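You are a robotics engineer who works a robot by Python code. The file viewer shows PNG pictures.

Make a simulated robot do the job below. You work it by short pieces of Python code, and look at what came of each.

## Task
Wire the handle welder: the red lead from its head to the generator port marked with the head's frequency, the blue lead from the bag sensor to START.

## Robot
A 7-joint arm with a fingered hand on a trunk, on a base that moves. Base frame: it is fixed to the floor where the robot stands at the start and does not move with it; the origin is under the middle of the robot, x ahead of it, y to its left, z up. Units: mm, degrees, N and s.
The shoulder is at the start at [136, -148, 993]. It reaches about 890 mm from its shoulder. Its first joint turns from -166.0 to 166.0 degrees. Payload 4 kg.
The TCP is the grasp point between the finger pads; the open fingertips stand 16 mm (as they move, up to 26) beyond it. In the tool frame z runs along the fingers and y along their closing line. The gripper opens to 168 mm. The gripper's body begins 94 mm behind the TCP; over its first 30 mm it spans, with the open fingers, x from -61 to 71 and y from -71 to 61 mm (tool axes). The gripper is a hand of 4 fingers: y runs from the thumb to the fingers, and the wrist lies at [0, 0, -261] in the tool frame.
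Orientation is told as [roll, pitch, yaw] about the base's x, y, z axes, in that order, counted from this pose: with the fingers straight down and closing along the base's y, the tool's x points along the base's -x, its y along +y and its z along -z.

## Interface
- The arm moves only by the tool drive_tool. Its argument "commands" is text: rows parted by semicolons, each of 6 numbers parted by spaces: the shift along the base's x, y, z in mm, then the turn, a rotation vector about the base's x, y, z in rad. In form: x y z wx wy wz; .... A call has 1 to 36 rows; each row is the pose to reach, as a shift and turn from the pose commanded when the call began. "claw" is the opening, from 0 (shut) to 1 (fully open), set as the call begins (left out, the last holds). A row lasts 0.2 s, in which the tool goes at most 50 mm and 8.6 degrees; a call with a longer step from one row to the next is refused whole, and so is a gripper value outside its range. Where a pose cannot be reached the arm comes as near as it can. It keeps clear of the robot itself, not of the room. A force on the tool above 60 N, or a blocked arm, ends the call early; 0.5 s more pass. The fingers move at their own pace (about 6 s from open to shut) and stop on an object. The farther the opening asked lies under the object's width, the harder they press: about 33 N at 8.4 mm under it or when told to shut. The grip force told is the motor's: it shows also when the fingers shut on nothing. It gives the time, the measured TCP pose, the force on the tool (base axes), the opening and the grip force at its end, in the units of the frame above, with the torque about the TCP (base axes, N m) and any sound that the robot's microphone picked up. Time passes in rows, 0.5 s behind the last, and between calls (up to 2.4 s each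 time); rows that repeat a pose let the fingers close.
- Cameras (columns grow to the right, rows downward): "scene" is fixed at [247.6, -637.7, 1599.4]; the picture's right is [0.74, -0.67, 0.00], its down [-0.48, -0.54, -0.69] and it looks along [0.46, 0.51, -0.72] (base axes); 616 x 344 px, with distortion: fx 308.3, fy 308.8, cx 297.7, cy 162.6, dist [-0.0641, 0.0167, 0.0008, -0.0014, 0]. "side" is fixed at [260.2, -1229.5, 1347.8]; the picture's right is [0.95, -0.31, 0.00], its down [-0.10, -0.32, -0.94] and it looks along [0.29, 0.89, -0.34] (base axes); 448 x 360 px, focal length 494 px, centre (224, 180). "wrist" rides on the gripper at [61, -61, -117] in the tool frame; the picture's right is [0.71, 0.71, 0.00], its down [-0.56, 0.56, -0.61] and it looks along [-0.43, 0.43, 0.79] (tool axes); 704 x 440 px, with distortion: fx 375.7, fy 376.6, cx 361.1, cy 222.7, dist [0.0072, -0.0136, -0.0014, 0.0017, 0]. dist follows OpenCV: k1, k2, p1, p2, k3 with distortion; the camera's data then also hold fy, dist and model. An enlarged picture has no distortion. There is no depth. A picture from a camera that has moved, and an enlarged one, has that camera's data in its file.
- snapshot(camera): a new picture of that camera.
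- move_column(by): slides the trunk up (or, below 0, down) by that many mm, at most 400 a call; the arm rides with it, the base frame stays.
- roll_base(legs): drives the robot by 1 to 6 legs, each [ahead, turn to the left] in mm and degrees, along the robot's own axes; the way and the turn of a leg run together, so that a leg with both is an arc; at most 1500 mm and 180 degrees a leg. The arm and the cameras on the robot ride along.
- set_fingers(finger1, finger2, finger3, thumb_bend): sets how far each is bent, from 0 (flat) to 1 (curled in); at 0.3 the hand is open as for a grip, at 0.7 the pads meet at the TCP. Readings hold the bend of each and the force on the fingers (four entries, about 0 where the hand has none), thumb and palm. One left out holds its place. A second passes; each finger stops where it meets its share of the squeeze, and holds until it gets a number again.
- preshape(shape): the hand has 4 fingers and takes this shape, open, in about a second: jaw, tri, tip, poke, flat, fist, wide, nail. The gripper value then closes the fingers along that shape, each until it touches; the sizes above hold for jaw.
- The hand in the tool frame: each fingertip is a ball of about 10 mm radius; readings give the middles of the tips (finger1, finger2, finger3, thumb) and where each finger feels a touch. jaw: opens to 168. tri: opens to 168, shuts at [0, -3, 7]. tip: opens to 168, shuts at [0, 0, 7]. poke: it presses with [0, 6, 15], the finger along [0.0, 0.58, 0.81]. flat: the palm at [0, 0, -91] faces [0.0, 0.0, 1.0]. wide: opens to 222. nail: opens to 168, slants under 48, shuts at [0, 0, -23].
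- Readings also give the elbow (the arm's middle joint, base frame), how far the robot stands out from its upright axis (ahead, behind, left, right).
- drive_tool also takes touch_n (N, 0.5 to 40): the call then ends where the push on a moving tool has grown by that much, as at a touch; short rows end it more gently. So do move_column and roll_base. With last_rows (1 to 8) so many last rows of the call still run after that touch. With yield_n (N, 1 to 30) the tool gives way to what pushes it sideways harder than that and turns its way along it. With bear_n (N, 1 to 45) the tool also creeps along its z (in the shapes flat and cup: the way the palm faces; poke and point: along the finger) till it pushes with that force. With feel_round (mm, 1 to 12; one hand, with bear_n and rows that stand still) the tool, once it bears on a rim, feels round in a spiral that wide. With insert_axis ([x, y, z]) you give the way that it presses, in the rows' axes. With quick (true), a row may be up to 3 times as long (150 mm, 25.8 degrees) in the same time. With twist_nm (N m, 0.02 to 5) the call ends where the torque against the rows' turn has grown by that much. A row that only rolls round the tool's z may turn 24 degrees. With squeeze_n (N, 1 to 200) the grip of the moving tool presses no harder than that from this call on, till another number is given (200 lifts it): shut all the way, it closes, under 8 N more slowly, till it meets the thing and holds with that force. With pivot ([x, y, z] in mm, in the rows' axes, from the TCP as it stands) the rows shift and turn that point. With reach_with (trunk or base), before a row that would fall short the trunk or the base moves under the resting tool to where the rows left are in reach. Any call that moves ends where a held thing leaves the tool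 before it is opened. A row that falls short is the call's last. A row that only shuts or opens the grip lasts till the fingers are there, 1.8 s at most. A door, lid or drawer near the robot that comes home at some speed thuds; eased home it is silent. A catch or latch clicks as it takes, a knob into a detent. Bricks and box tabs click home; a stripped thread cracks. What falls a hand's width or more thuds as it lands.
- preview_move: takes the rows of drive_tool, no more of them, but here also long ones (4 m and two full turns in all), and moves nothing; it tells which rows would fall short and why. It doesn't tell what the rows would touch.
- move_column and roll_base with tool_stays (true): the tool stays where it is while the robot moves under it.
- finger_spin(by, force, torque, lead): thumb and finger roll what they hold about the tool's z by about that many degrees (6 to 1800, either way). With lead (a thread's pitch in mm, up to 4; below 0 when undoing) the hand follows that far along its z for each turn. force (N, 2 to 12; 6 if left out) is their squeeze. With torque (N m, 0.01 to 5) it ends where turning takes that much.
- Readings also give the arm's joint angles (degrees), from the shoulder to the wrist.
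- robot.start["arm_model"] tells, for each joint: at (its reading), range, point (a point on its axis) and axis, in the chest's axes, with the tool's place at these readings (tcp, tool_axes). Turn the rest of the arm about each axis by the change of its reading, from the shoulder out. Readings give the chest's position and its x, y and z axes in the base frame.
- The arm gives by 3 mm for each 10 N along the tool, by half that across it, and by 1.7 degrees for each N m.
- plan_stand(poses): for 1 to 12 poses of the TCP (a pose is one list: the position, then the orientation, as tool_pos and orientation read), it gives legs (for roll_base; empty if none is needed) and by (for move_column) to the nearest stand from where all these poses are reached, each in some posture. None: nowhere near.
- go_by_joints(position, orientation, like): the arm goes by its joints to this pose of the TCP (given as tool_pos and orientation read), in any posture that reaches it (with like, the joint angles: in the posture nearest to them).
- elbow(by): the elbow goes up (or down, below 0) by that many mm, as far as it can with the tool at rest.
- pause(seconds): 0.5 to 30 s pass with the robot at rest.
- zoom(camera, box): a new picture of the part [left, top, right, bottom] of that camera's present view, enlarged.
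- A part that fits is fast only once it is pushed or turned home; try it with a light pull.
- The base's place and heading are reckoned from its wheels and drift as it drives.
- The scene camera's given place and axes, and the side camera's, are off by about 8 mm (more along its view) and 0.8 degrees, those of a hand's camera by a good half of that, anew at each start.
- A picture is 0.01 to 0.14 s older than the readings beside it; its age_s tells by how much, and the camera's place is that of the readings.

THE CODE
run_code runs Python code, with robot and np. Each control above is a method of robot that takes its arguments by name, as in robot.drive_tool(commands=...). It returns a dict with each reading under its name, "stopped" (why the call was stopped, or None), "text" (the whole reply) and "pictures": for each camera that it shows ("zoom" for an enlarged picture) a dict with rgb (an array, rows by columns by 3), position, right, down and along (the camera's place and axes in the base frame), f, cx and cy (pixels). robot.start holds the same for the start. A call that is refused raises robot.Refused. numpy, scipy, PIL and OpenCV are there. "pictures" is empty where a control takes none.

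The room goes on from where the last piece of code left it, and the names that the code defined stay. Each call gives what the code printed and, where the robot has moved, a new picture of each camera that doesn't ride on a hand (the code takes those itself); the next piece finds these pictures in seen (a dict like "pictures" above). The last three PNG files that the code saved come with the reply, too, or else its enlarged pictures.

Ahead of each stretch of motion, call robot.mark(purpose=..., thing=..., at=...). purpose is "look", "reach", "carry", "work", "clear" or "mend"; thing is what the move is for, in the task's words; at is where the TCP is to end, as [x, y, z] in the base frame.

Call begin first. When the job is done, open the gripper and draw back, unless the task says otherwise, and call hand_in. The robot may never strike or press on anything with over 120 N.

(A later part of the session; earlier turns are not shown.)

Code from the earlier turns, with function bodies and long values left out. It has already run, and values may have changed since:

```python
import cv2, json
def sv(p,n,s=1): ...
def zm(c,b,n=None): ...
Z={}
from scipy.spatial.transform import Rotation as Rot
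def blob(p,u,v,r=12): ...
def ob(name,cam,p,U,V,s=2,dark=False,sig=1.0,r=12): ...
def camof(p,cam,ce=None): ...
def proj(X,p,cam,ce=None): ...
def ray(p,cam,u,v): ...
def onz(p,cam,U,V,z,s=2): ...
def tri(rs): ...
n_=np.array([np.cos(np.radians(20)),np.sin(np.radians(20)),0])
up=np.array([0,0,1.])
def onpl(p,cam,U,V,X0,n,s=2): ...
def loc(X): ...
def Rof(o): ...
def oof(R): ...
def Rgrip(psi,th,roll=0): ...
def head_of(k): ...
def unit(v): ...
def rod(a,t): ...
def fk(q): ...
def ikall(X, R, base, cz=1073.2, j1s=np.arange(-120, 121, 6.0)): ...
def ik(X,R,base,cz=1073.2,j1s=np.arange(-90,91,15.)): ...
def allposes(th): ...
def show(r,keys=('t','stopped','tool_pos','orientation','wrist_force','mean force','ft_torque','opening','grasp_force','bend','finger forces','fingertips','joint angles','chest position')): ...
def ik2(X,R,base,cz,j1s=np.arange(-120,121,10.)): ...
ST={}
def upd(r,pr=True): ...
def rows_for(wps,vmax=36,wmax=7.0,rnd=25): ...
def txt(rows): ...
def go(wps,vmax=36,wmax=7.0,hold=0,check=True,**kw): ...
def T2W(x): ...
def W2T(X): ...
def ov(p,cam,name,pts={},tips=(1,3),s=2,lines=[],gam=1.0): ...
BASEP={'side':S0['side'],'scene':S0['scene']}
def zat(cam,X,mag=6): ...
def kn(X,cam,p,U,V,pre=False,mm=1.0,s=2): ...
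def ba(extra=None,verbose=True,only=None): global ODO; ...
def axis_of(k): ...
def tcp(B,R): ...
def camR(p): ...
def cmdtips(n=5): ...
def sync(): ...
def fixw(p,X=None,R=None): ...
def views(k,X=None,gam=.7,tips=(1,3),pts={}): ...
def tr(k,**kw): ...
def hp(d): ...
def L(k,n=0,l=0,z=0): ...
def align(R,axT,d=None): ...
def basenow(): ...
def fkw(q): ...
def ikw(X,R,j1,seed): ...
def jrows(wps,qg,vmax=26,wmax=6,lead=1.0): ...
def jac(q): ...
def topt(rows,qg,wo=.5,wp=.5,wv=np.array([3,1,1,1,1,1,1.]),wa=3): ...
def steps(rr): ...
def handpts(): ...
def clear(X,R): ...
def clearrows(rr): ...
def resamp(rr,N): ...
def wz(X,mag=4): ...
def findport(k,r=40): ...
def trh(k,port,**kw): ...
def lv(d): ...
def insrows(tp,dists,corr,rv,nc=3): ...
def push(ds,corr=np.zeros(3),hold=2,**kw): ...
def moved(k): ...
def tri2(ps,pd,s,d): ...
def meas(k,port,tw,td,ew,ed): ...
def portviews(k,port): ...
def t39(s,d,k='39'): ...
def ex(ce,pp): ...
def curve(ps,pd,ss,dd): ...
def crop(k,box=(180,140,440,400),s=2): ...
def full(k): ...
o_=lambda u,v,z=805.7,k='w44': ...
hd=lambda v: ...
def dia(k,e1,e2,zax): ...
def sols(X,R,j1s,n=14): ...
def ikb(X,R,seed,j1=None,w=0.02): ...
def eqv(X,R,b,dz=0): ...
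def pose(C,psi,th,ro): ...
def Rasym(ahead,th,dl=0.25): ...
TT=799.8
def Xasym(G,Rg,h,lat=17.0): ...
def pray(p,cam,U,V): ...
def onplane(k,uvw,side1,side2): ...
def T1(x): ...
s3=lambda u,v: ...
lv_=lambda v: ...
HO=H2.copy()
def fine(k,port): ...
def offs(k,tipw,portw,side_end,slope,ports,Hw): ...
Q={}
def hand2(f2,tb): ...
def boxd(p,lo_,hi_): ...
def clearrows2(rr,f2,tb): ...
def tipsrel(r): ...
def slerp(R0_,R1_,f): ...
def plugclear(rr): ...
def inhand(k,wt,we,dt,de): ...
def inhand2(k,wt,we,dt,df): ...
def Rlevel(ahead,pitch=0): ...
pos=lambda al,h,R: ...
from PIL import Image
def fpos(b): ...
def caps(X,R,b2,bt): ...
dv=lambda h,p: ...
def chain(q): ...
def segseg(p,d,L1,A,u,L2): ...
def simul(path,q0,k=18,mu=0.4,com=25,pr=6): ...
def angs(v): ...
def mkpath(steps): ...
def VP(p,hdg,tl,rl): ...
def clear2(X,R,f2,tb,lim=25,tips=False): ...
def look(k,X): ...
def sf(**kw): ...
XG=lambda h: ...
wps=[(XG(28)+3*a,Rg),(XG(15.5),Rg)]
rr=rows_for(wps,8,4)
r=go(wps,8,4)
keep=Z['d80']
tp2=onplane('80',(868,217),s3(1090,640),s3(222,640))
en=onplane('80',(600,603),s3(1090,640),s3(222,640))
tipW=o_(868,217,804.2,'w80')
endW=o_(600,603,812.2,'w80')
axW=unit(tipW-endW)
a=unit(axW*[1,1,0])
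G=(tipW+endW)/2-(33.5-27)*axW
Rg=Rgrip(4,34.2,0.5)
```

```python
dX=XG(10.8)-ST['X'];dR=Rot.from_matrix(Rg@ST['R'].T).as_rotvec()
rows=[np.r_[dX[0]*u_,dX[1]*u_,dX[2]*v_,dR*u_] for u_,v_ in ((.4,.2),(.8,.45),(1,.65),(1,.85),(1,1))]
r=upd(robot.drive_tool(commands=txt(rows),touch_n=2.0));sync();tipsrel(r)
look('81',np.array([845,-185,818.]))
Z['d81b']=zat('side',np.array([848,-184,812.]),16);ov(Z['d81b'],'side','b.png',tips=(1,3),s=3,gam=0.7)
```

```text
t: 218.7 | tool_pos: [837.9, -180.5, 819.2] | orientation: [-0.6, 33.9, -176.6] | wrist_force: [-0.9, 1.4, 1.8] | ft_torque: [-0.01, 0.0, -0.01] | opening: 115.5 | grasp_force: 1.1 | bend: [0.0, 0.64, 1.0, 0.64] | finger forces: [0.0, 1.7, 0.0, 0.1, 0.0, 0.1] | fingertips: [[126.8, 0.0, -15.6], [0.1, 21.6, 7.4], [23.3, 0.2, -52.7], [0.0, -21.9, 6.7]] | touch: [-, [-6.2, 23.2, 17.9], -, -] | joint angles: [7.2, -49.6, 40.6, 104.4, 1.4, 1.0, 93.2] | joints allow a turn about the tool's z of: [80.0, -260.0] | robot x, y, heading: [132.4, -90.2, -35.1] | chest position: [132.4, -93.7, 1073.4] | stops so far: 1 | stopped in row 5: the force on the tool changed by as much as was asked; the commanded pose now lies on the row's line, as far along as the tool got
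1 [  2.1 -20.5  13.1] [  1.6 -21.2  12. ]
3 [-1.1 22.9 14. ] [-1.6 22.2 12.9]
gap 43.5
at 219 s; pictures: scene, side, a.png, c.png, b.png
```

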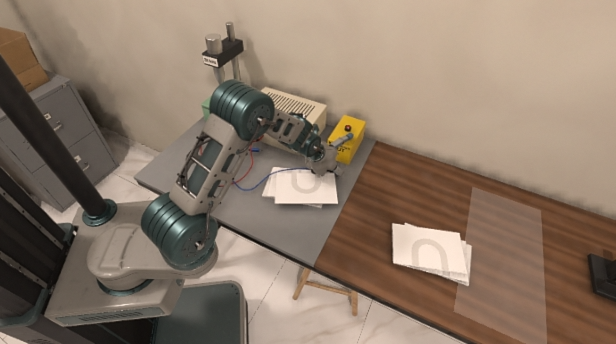

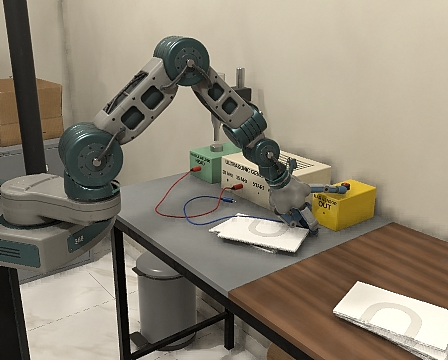

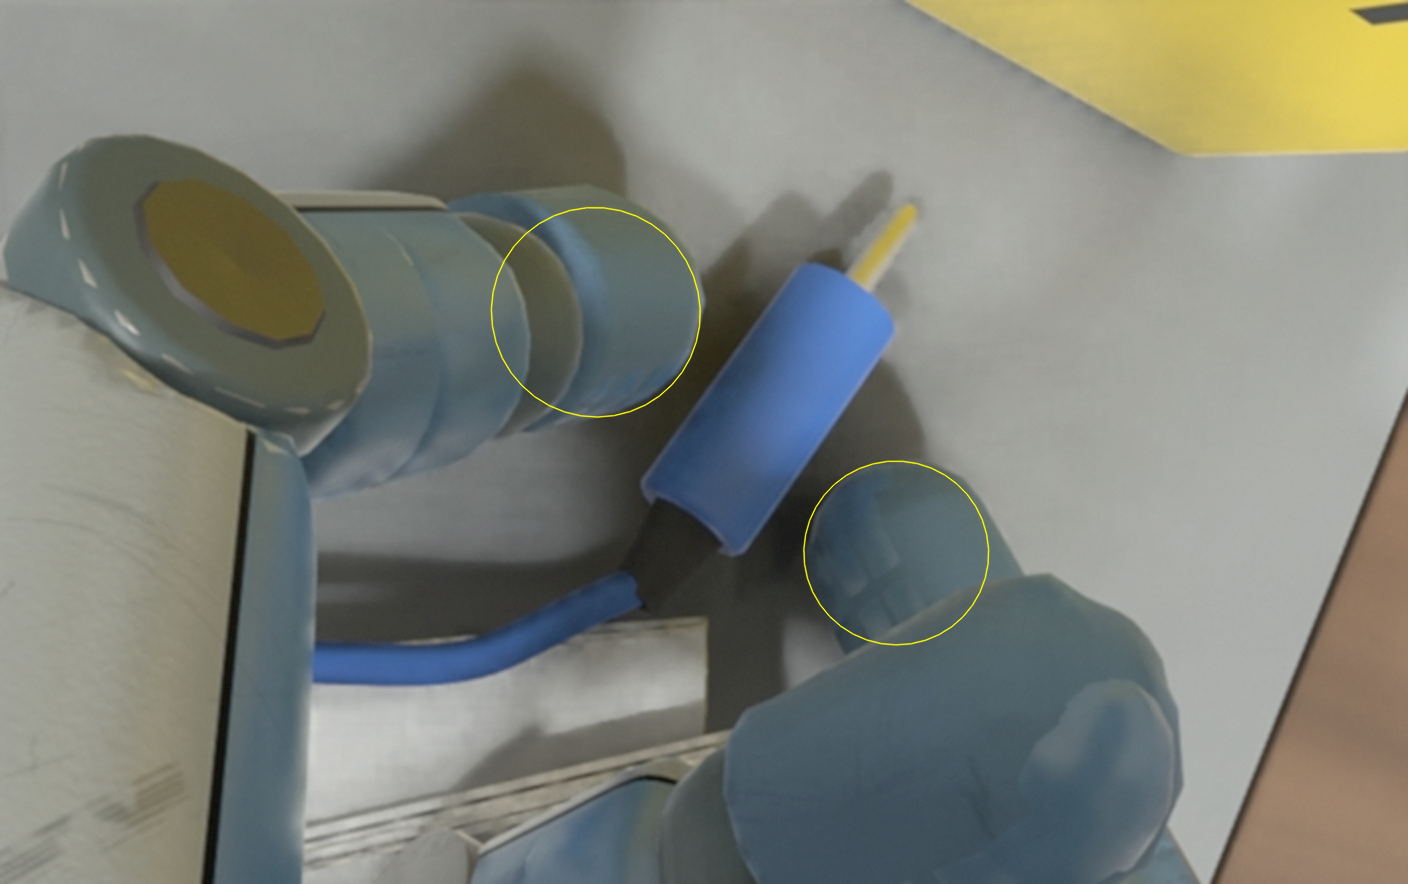

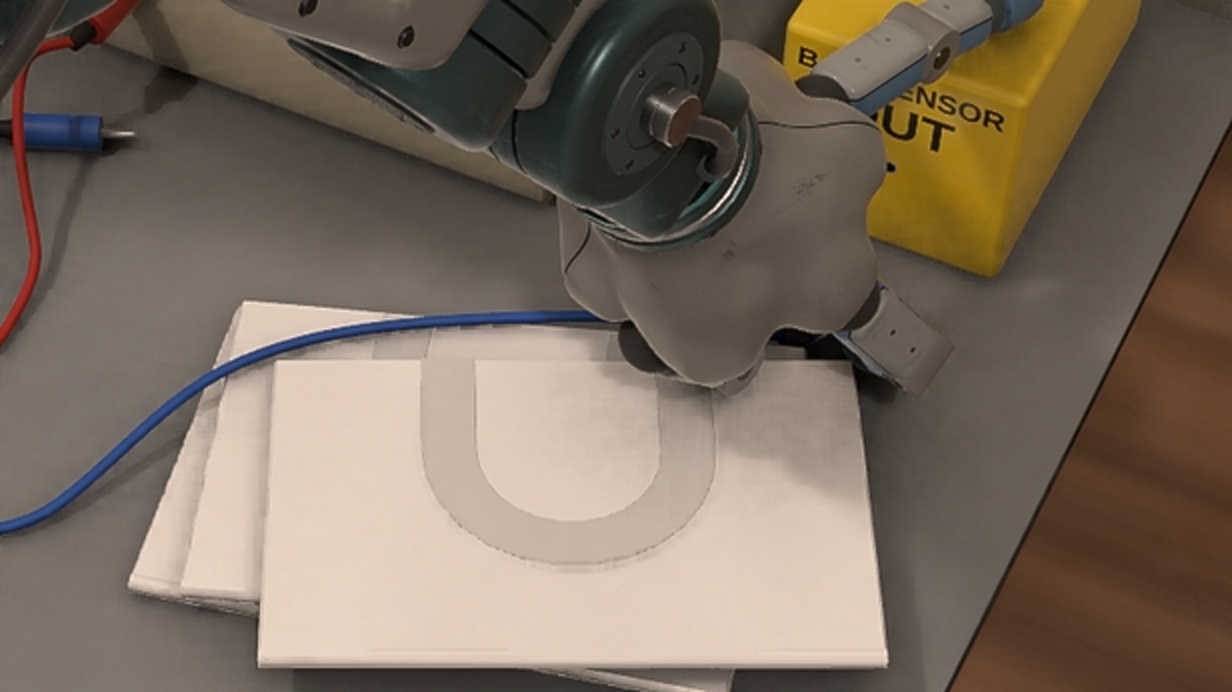

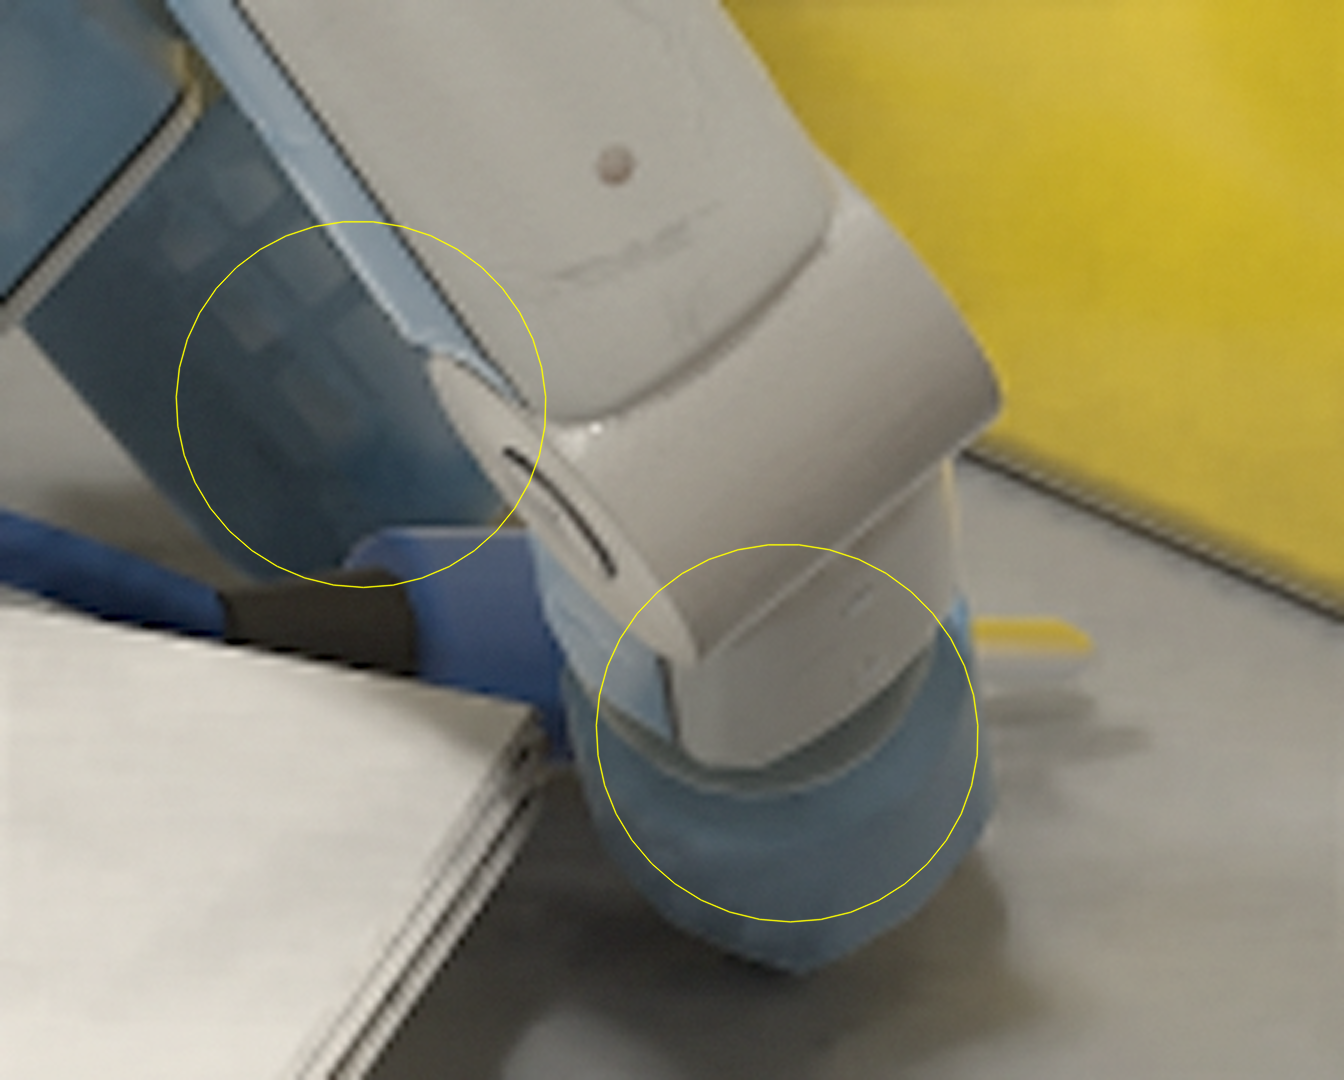

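```python
r=sf(finger2=0.683,thumb_bend=0.687);tipsrel(r)
look('82',np.array([845,-185,818.]))
Z['d82b']=zat('side',np.array([848,-184,812.]),16);ov(Z['d82b'],'side','b.png',tips=(1,3),s=3,gam=0.7)
```

```text
{'finger2': 0.683, 'thumb_bend': 0.687} t 220.0 bend [0.0, 0.67, 1.0, 0.68] F [0.0, 3.8, 0.0, 0.1, 1.2, 0.0] f2 [-0.4 15.   8.3] th [ -0.8 -13.9   7. ] f3 [ 23.3   0.2 -52.7] dist 28.9 ['touch: [-, [-4.1, 12.5, 16.5], -, [-1.4, -6.2, 8.0]]']
1 [  1.8 -13.8  12.4] [  1.3 -14.6  11.1]
3 [-1.1 15.  13.5] [-1.6 14.2 12.2]
gap 28.9
at 220 s; pictures: scene, side, a.png, c.png, b.png
```

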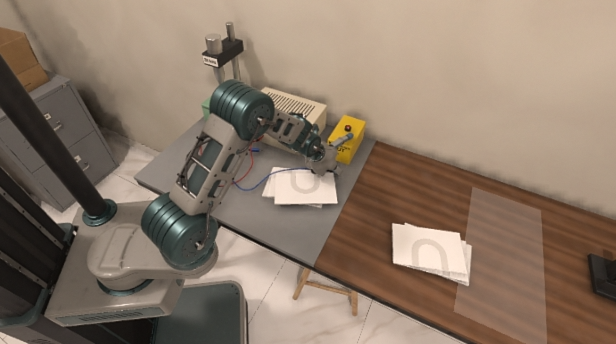

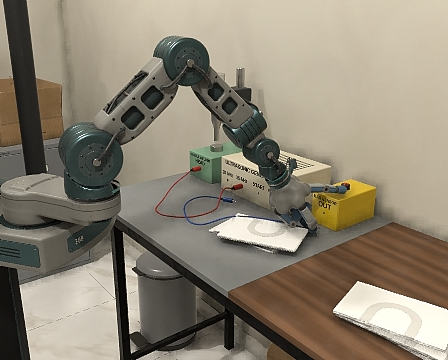

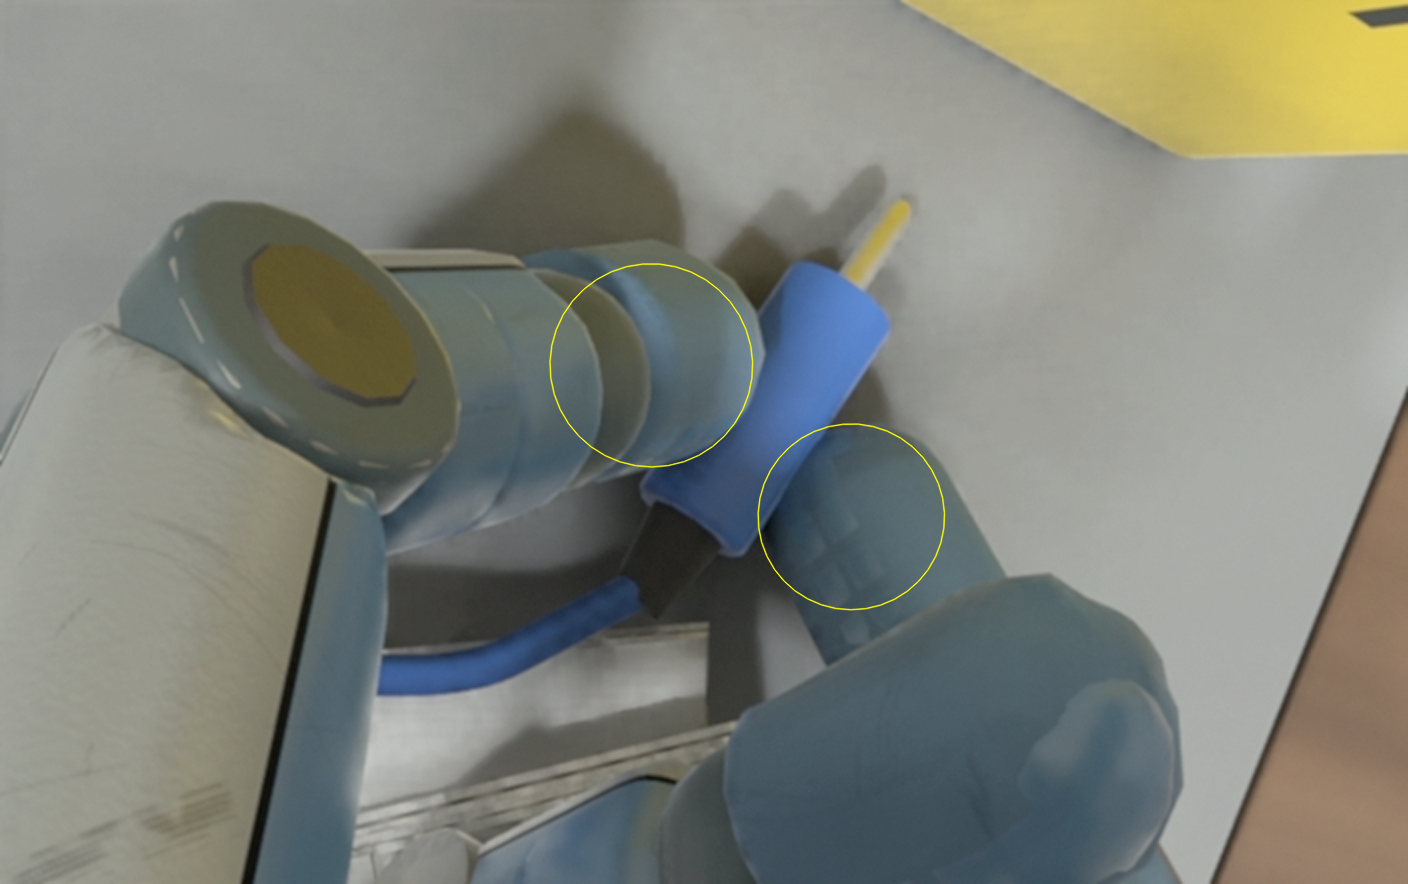

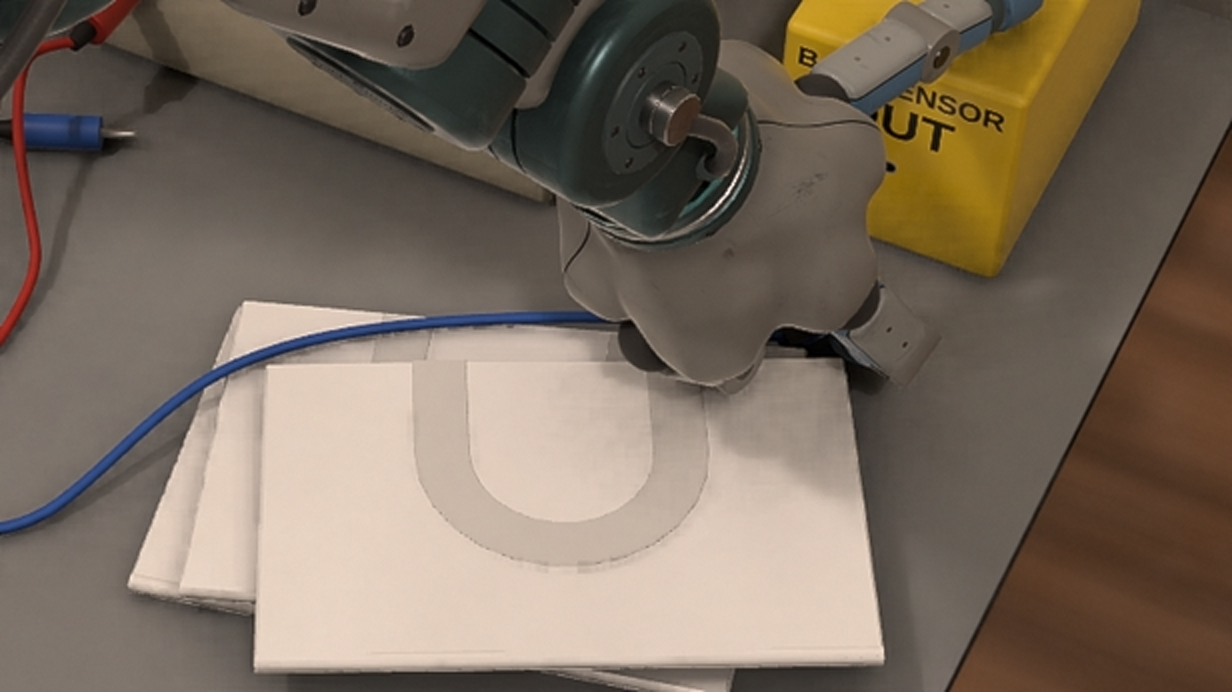

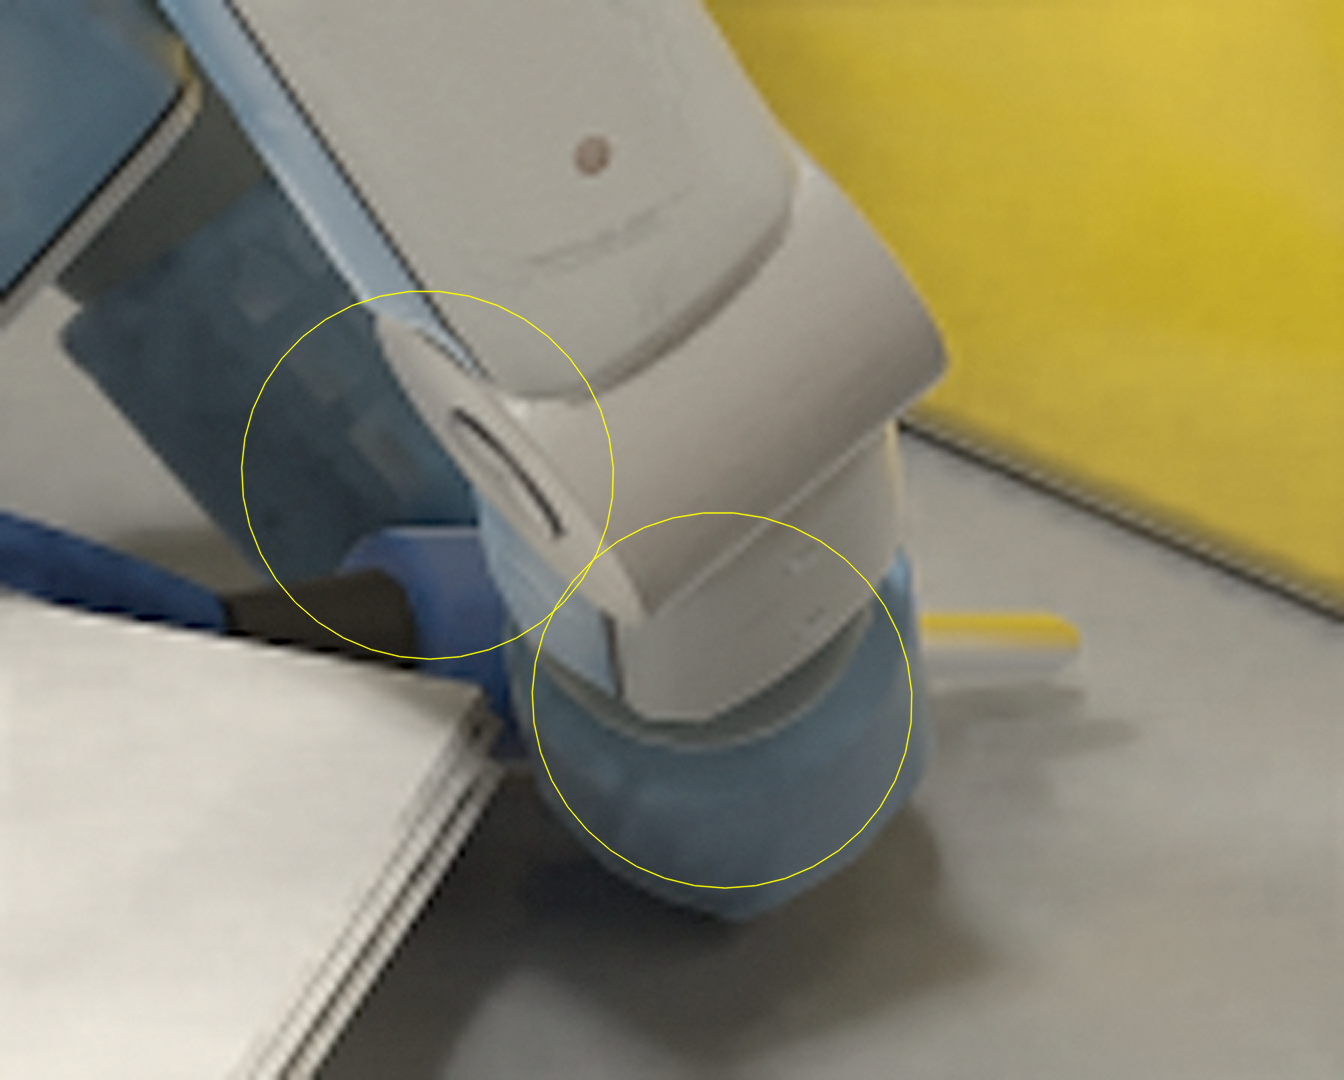

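```python
robot.mark(purpose='carry',thing='blue lead',at=[849.,-181.,843.])
rows=[np.r_[z_*0.2,z_*0.35,z_,0,0,0] for z_ in (0.6,1.5,3,5,8,11,14,16)]
r=upd(robot.drive_tool(commands=txt(rows)));sync()
look('83',np.array([845,-185,825.]))
Z['d83b']=zat('side',np.array([850,-178,826.]),16);ov(Z['d83b'],'side','b.png',tips=(),s=3,gam=0.7)
```

```text
t: 221.9 | tool_pos: [840.8, -176.1, 834.9] | orientation: [-0.9, 34.1, -176.9] | wrist_force: [-0.2, -0.3, 0.6] | ft_torque: [0.02, 0.01, 0.0] | opening: 114.3 | grasp_force: 1.6 | bend: [0.0, 0.68, 1.0, 0.67] | finger forces: [0.1, 2.1, 0.0, 0.1, 1.9, 0.0] | fingertips: [[126.8, 0.0, -15.6], [-0.1, 12.2, 8.9], [23.3, 0.2, -52.7], [-0.3, -15.9, 6.9]] | touch: [-, [-2.3, 4.9, 9.7], -, [-2.8, -6.8, 8.5]] | joint angles: [6.6, -49.4, 38.5, 104.1, 1.6, 3.4, 93.5] | joints allow a turn about the tool's z of: [80.0, -260.0] | robot x, y, heading: [132.4, -90.2, -35.1] | chest position: [132.6, -93.7, 1073.4] | stops so far: 1
at 222 s; pictures: scene, side, a.png, c.png, b.png
```

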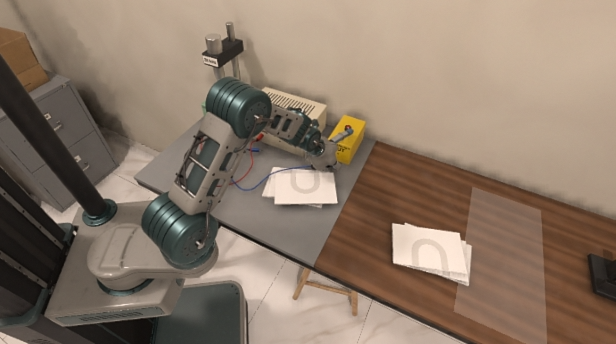

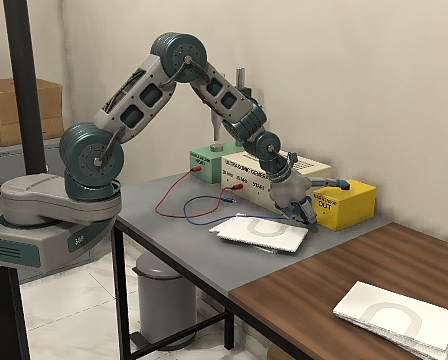

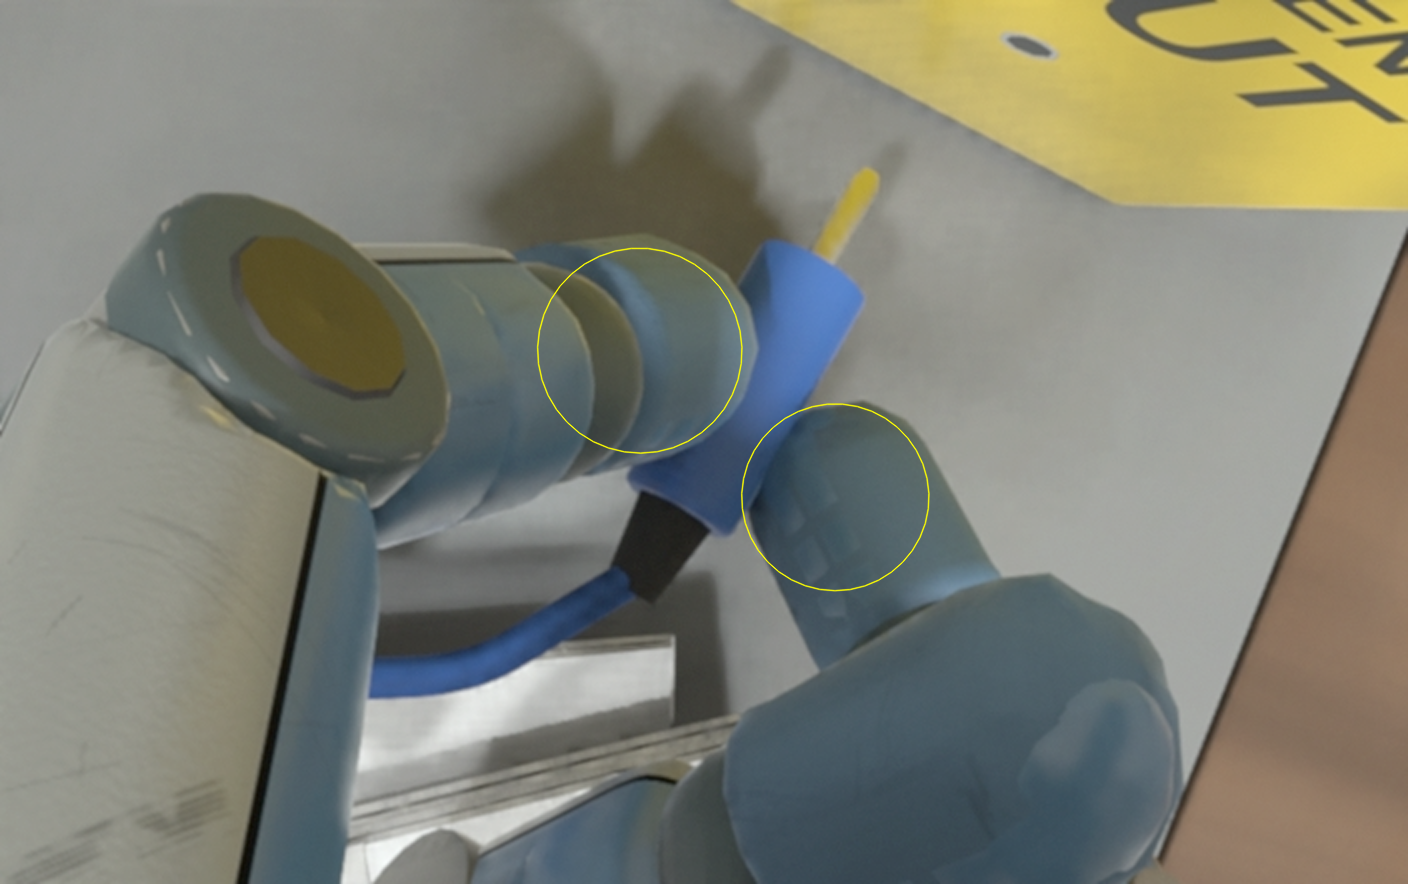

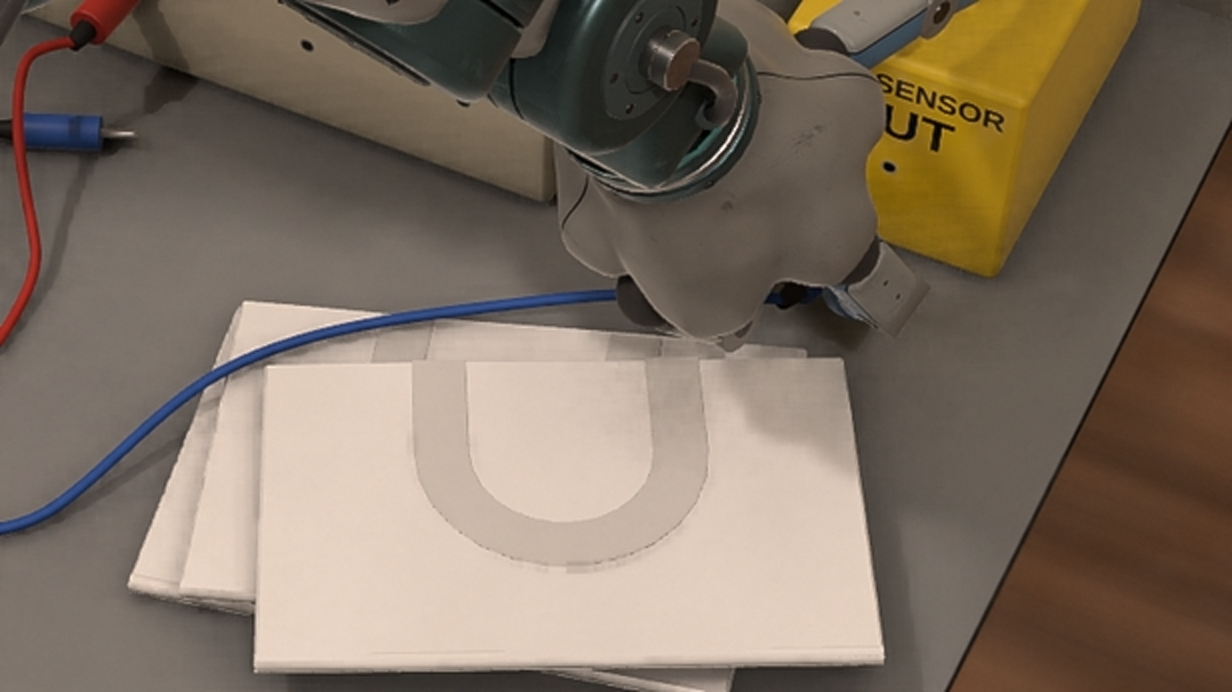

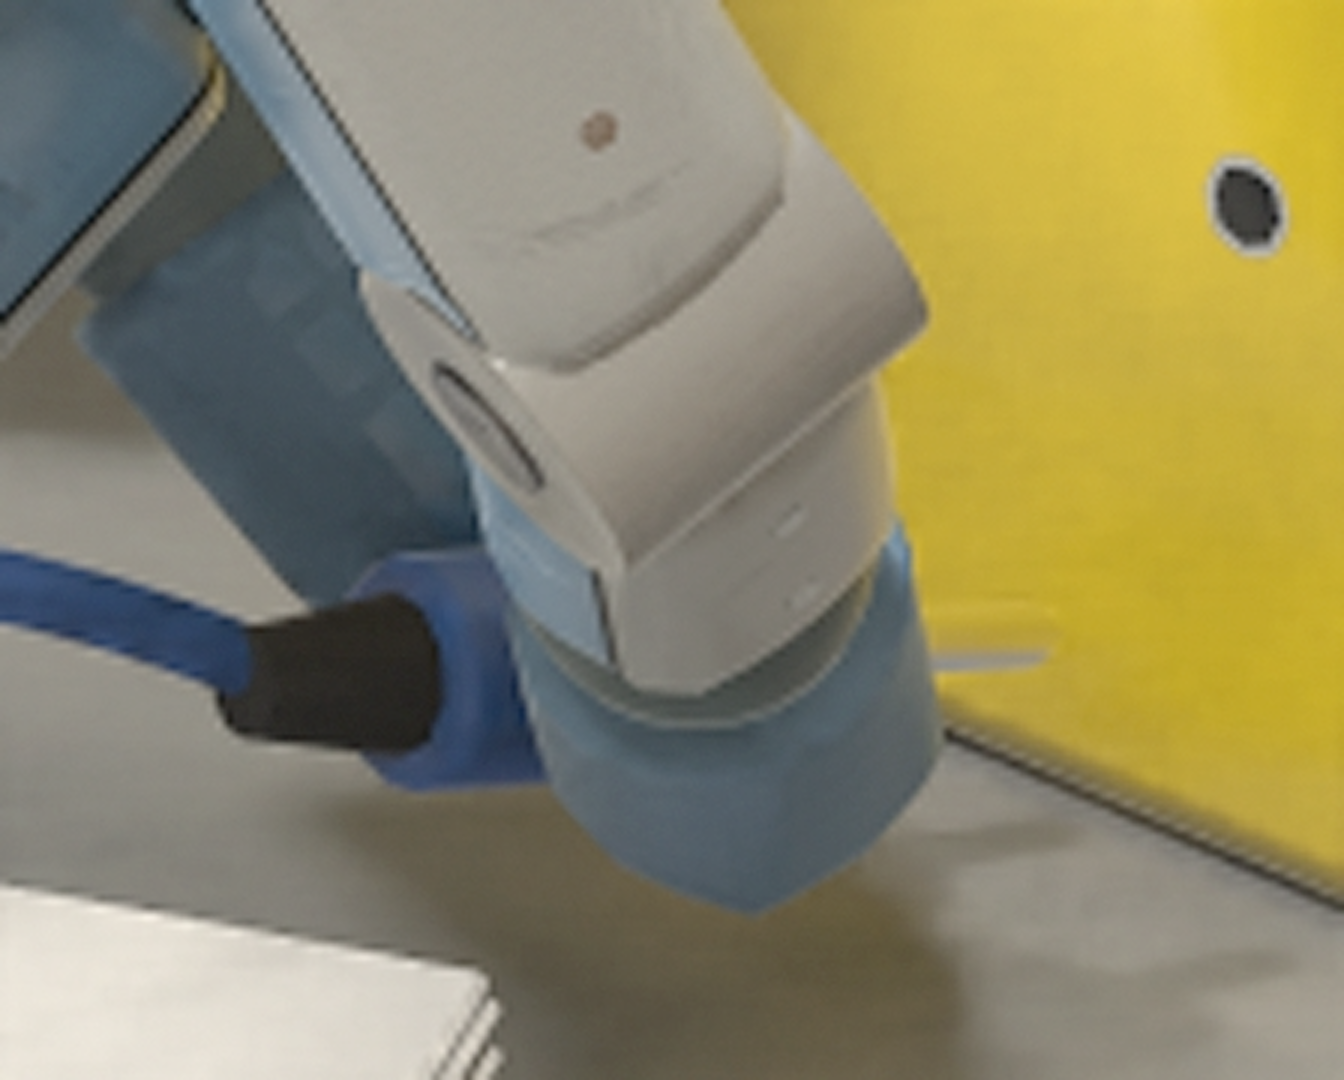

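```python
ft=np.array(ST['r']['fingertips']);F2=ft[1].copy();TB=ft[3].copy();CT_=(F2+TB)/2
tipT,eT,axT=inhand2('83',(870,171),(631,585),(1061,631),(228,683));print(tipT,eT,lv(T2W(tipT)-HO))
cs=camof(BASEP['side'],'side')[0]
def occl(X,R,pts):
    hp_,tag=hand2(F2,TB);W=X+hp_[:,:3]@R.T;out=[]
    for p in pts:
        u_=unit(cs-p);v_=W-p;al=v_@u_;pe=np.linalg.norm(v_-al[:,None]*u_,axis=1)-hp_[:,3];pe[al<0]=99;i=np.argmin(pe);out.append((round(float(pe[i]),1),str(tag[i])))
    return out
for rl in (0,-10,-15,-20,-25,-30,15):
    Ri=align(Rgrip(20,42,rl),axT);Xi=HO-1*n_-Ri@tipT
    print(rl,occl(Xi,Ri,[HO,HO-8*n_,HO-15*n_]),clear2(Xi+6*n_,Ri,F2,TB,25),np.round(ikb(Xi,Ri,np.array(ST['r']['joint angles']))[0]))
```

```text
83 len 53.1 pitch -7.4 head 6.8 axT [ 0.75 -0.05  0.66] behind tip 34.1 out 6.8 side -1.6 skew 0.1
[20.73 -2.39 35.68] [-18.94   0.46   0.49] [-13.72   0.01 -22.32]
0 [(-2.0, 'f2'), (-5.4, 'f2'), (-8.5, 'f2')] {'sens': (17.4, 'tip')} [ 14. -50.  40. 103. -10.  -3.  78.]
-10 [(3.1, 'f2'), (-1.2, 'f2'), (-5.7, 'tip')] {'sens': (17.4, 'tip')} [ 11. -54.  38. 107.   1.  -9.  77.]
-15 [(4.8, 'tip'), (-0.6, 'tip'), (-5.3, 'tip')] {'sens': (17.4, 'tip')} [  9. -56.  38. 109.   7. -11.  77.]
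-20 [(5.1, 'tip'), (-0.2, 'tip'), (-4.5, 'tip')] {'sens': (17.4, 'tip')} [  8. -58.  38. 111.  14. -14.  78.]
-25 [(5.7, 'tip'), (0.5, 'tip'), (-3.6, 'tip')] {'sens': (17.4, 'tip'), 'top': (24.0, 'f3')} [  6. -59.  39. 112.  20. -16.  79.]
-30 [(6.3, 'tip'), (1.3, 'tip'), (-2.6, 'tip')] {'gen': (16.5, 'cam'), 'sens': (17.4, 'tip'), 'top': (22.5, 'f3')} [  4. -61.  41. 113.  26. -18.  81.]
15 [(-6.0, 'f2'), (-7.7, 'f2'), (-4.6, 'f2')] {'sens': (17.4, 'tip')} [ 16. -43.  45.  94. -27.   5.  82.]
at 222 s; pictures: none, as the robot has not moved
```

```python
Ri=align(Rgrip(20,42,-20),axT);Xi=HO-8*n_-0.5*up-Ri@tipT
robot.mark(purpose='carry',thing='blue lead',at=[float(v) for v in np.round(Xi)])
wps=[(Xi-4*n_,Ri),(Xi,Ri)]
rr=rows_for(wps,5,3.0);print(len(rr),clearrows2(rr,F2,TB),plugclear(rr))
r=go(wps,5,3.0);sync();fine('84','out')
```

```text
12 {'sens': (17.9, 'f1'), 'lamp': (4.0, 'f1'), 'low': (16.5, 'tip'), 'table': (17.4, 'tip'), 'top': (15.4, 'f2')} 4.338363713132644
t: 224.6 | tool_pos: [845.7, -179.4, 850.6] | orientation: [26.2, 39.5, -146.0] | wrist_force: [1.1, 0.5, -0.6] | ft_torque: [-0.04, -0.01, -0.02] | opening: 114.3 | grasp_force: 2.2 | bend: [0.0, 0.68, 1.0, 0.67] | finger forces: [0.0, 2.0, 0.0, 0.0, 2.0, 0.0] | fingertips: [[126.8, 0.0, -15.6], [-0.1, 12.2, 8.9], [23.3, 0.2, -52.7], [-0.3, -15.9, 6.9]] | touch: [-, [-2.1, 4.7, 10.2], -, [-2.1, -7.2, 9.2]] | joint angles: [7.8, -57.6, 37.5, 112.4, 13.6, -14.2, 78.1] | joints allow a turn about the tool's z of: [90.0, -250.0] | robot x, y, heading: [132.4, -90.2, -35.1] | chest position: [132.7, -93.7, 1073.4] | stops so far: 1
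at 225 s; pictures: scene, side, a.png, b.png, c.png
```

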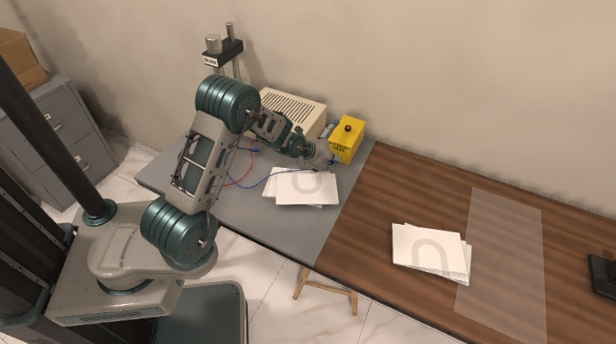

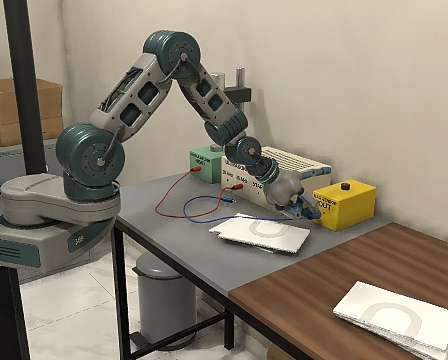

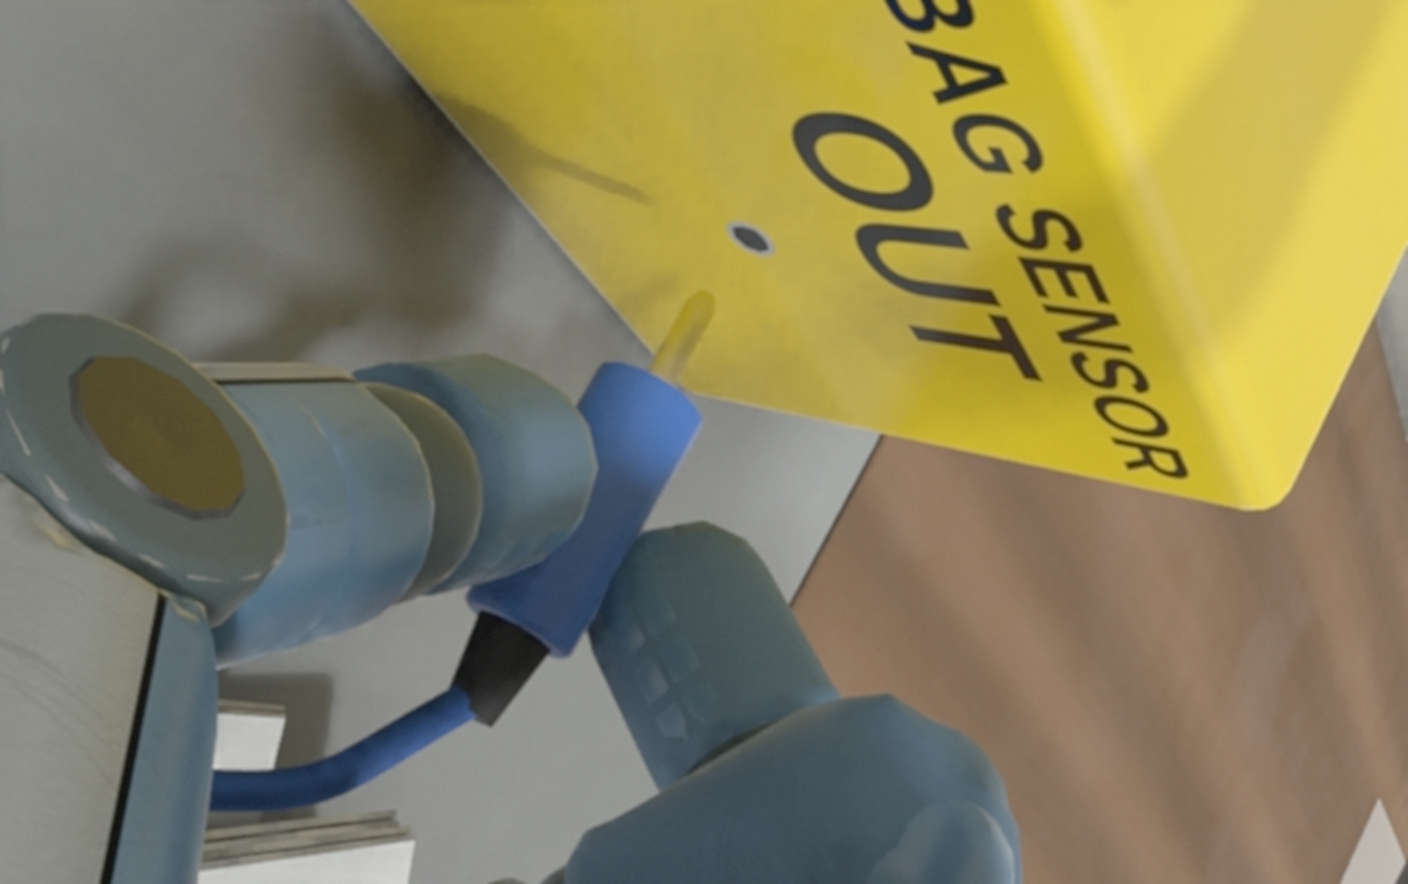

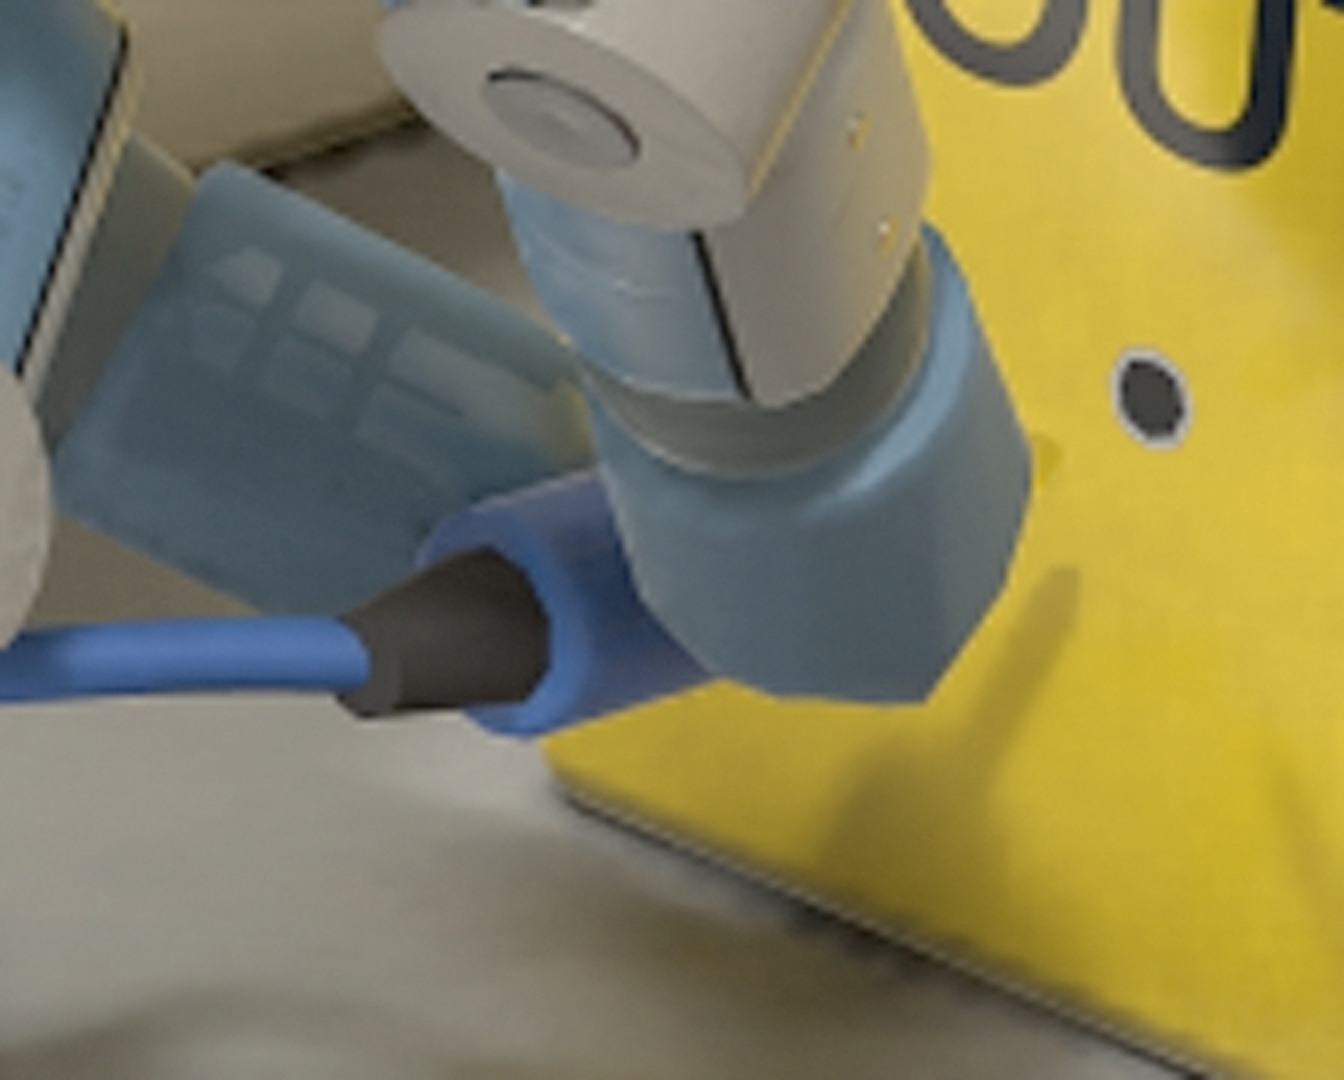

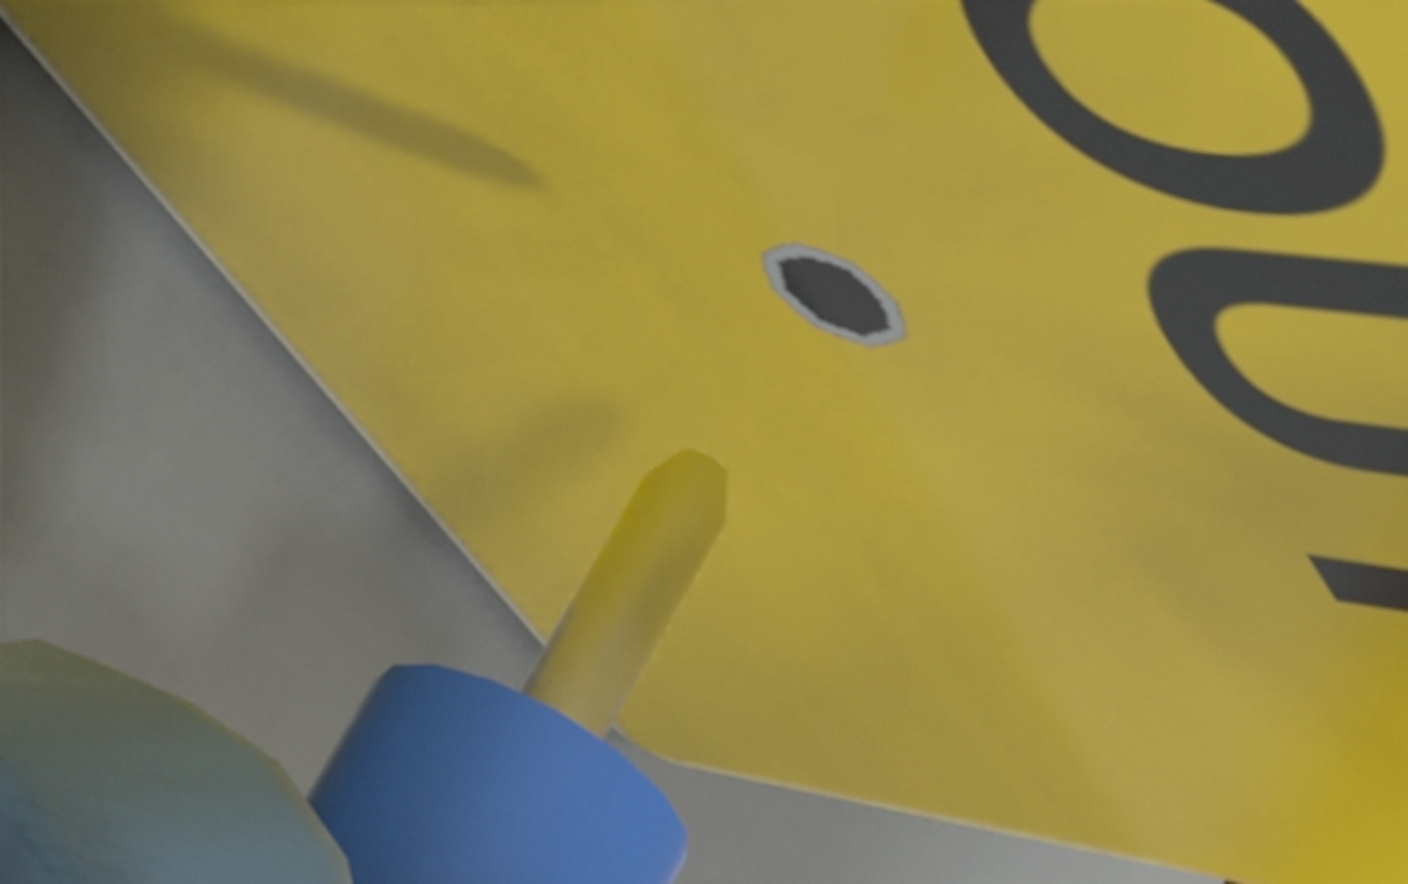

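```python
def sidecrop(k,box=(900,300,1250,620),name='b.png'):
    im=np.asarray(Z['d'+k]['rgb']).astype(float);im=cv2.resize(im,None,fx=3,fy=3,interpolation=cv2.INTER_CUBIC)
    c_=im[box[1]:box[3],box[0]:box[2]];g=c_[...,0]+c_[...,1];hi_=np.percentile(g,98);g=np.clip((g-0.7*hi_)/(0.32*hi_),0,1)*255
    out=np.hstack([np.clip(c_,0,255),np.dstack([g,g,g])]).astype('uint8');out=cv2.resize(out,None,fx=2,fy=2,interpolation=cv2.INTER_CUBIC)
    Image.fromarray(out).save(name)
sidecrop('84')
e=offs('84',(703,461),(834,295),(1050,457),-0.312,(1151,398),HO)
keep=Z['d84'];Z['d84b']=keep
print(inhand2('84',(706,295),(471,705),(1052,457),(362,672)))
print(Z['d84']['f'],Z['d84']['rgb'].shape)
```

```text
wrist perp -1.15 [-0.7   0.71] side perp 1.30 [-0.55 -0.84] => tip n,l,z [-7.77  0.04 -1.58]
84 len 52.8 pitch -1.4 head 18.8 axT [ 0.73 -0.04  0.68] behind tip 33.9 out 6.7 side -1.8 skew -0.5
(array([19.95, -2.16, 35.99]), array([-18.56,   0.2 ,  -0.04]), array([ 0.73, -0.04,  0.68]))
7912.7 (360, 448, 3)
at 225 s; pictures: b.png
```

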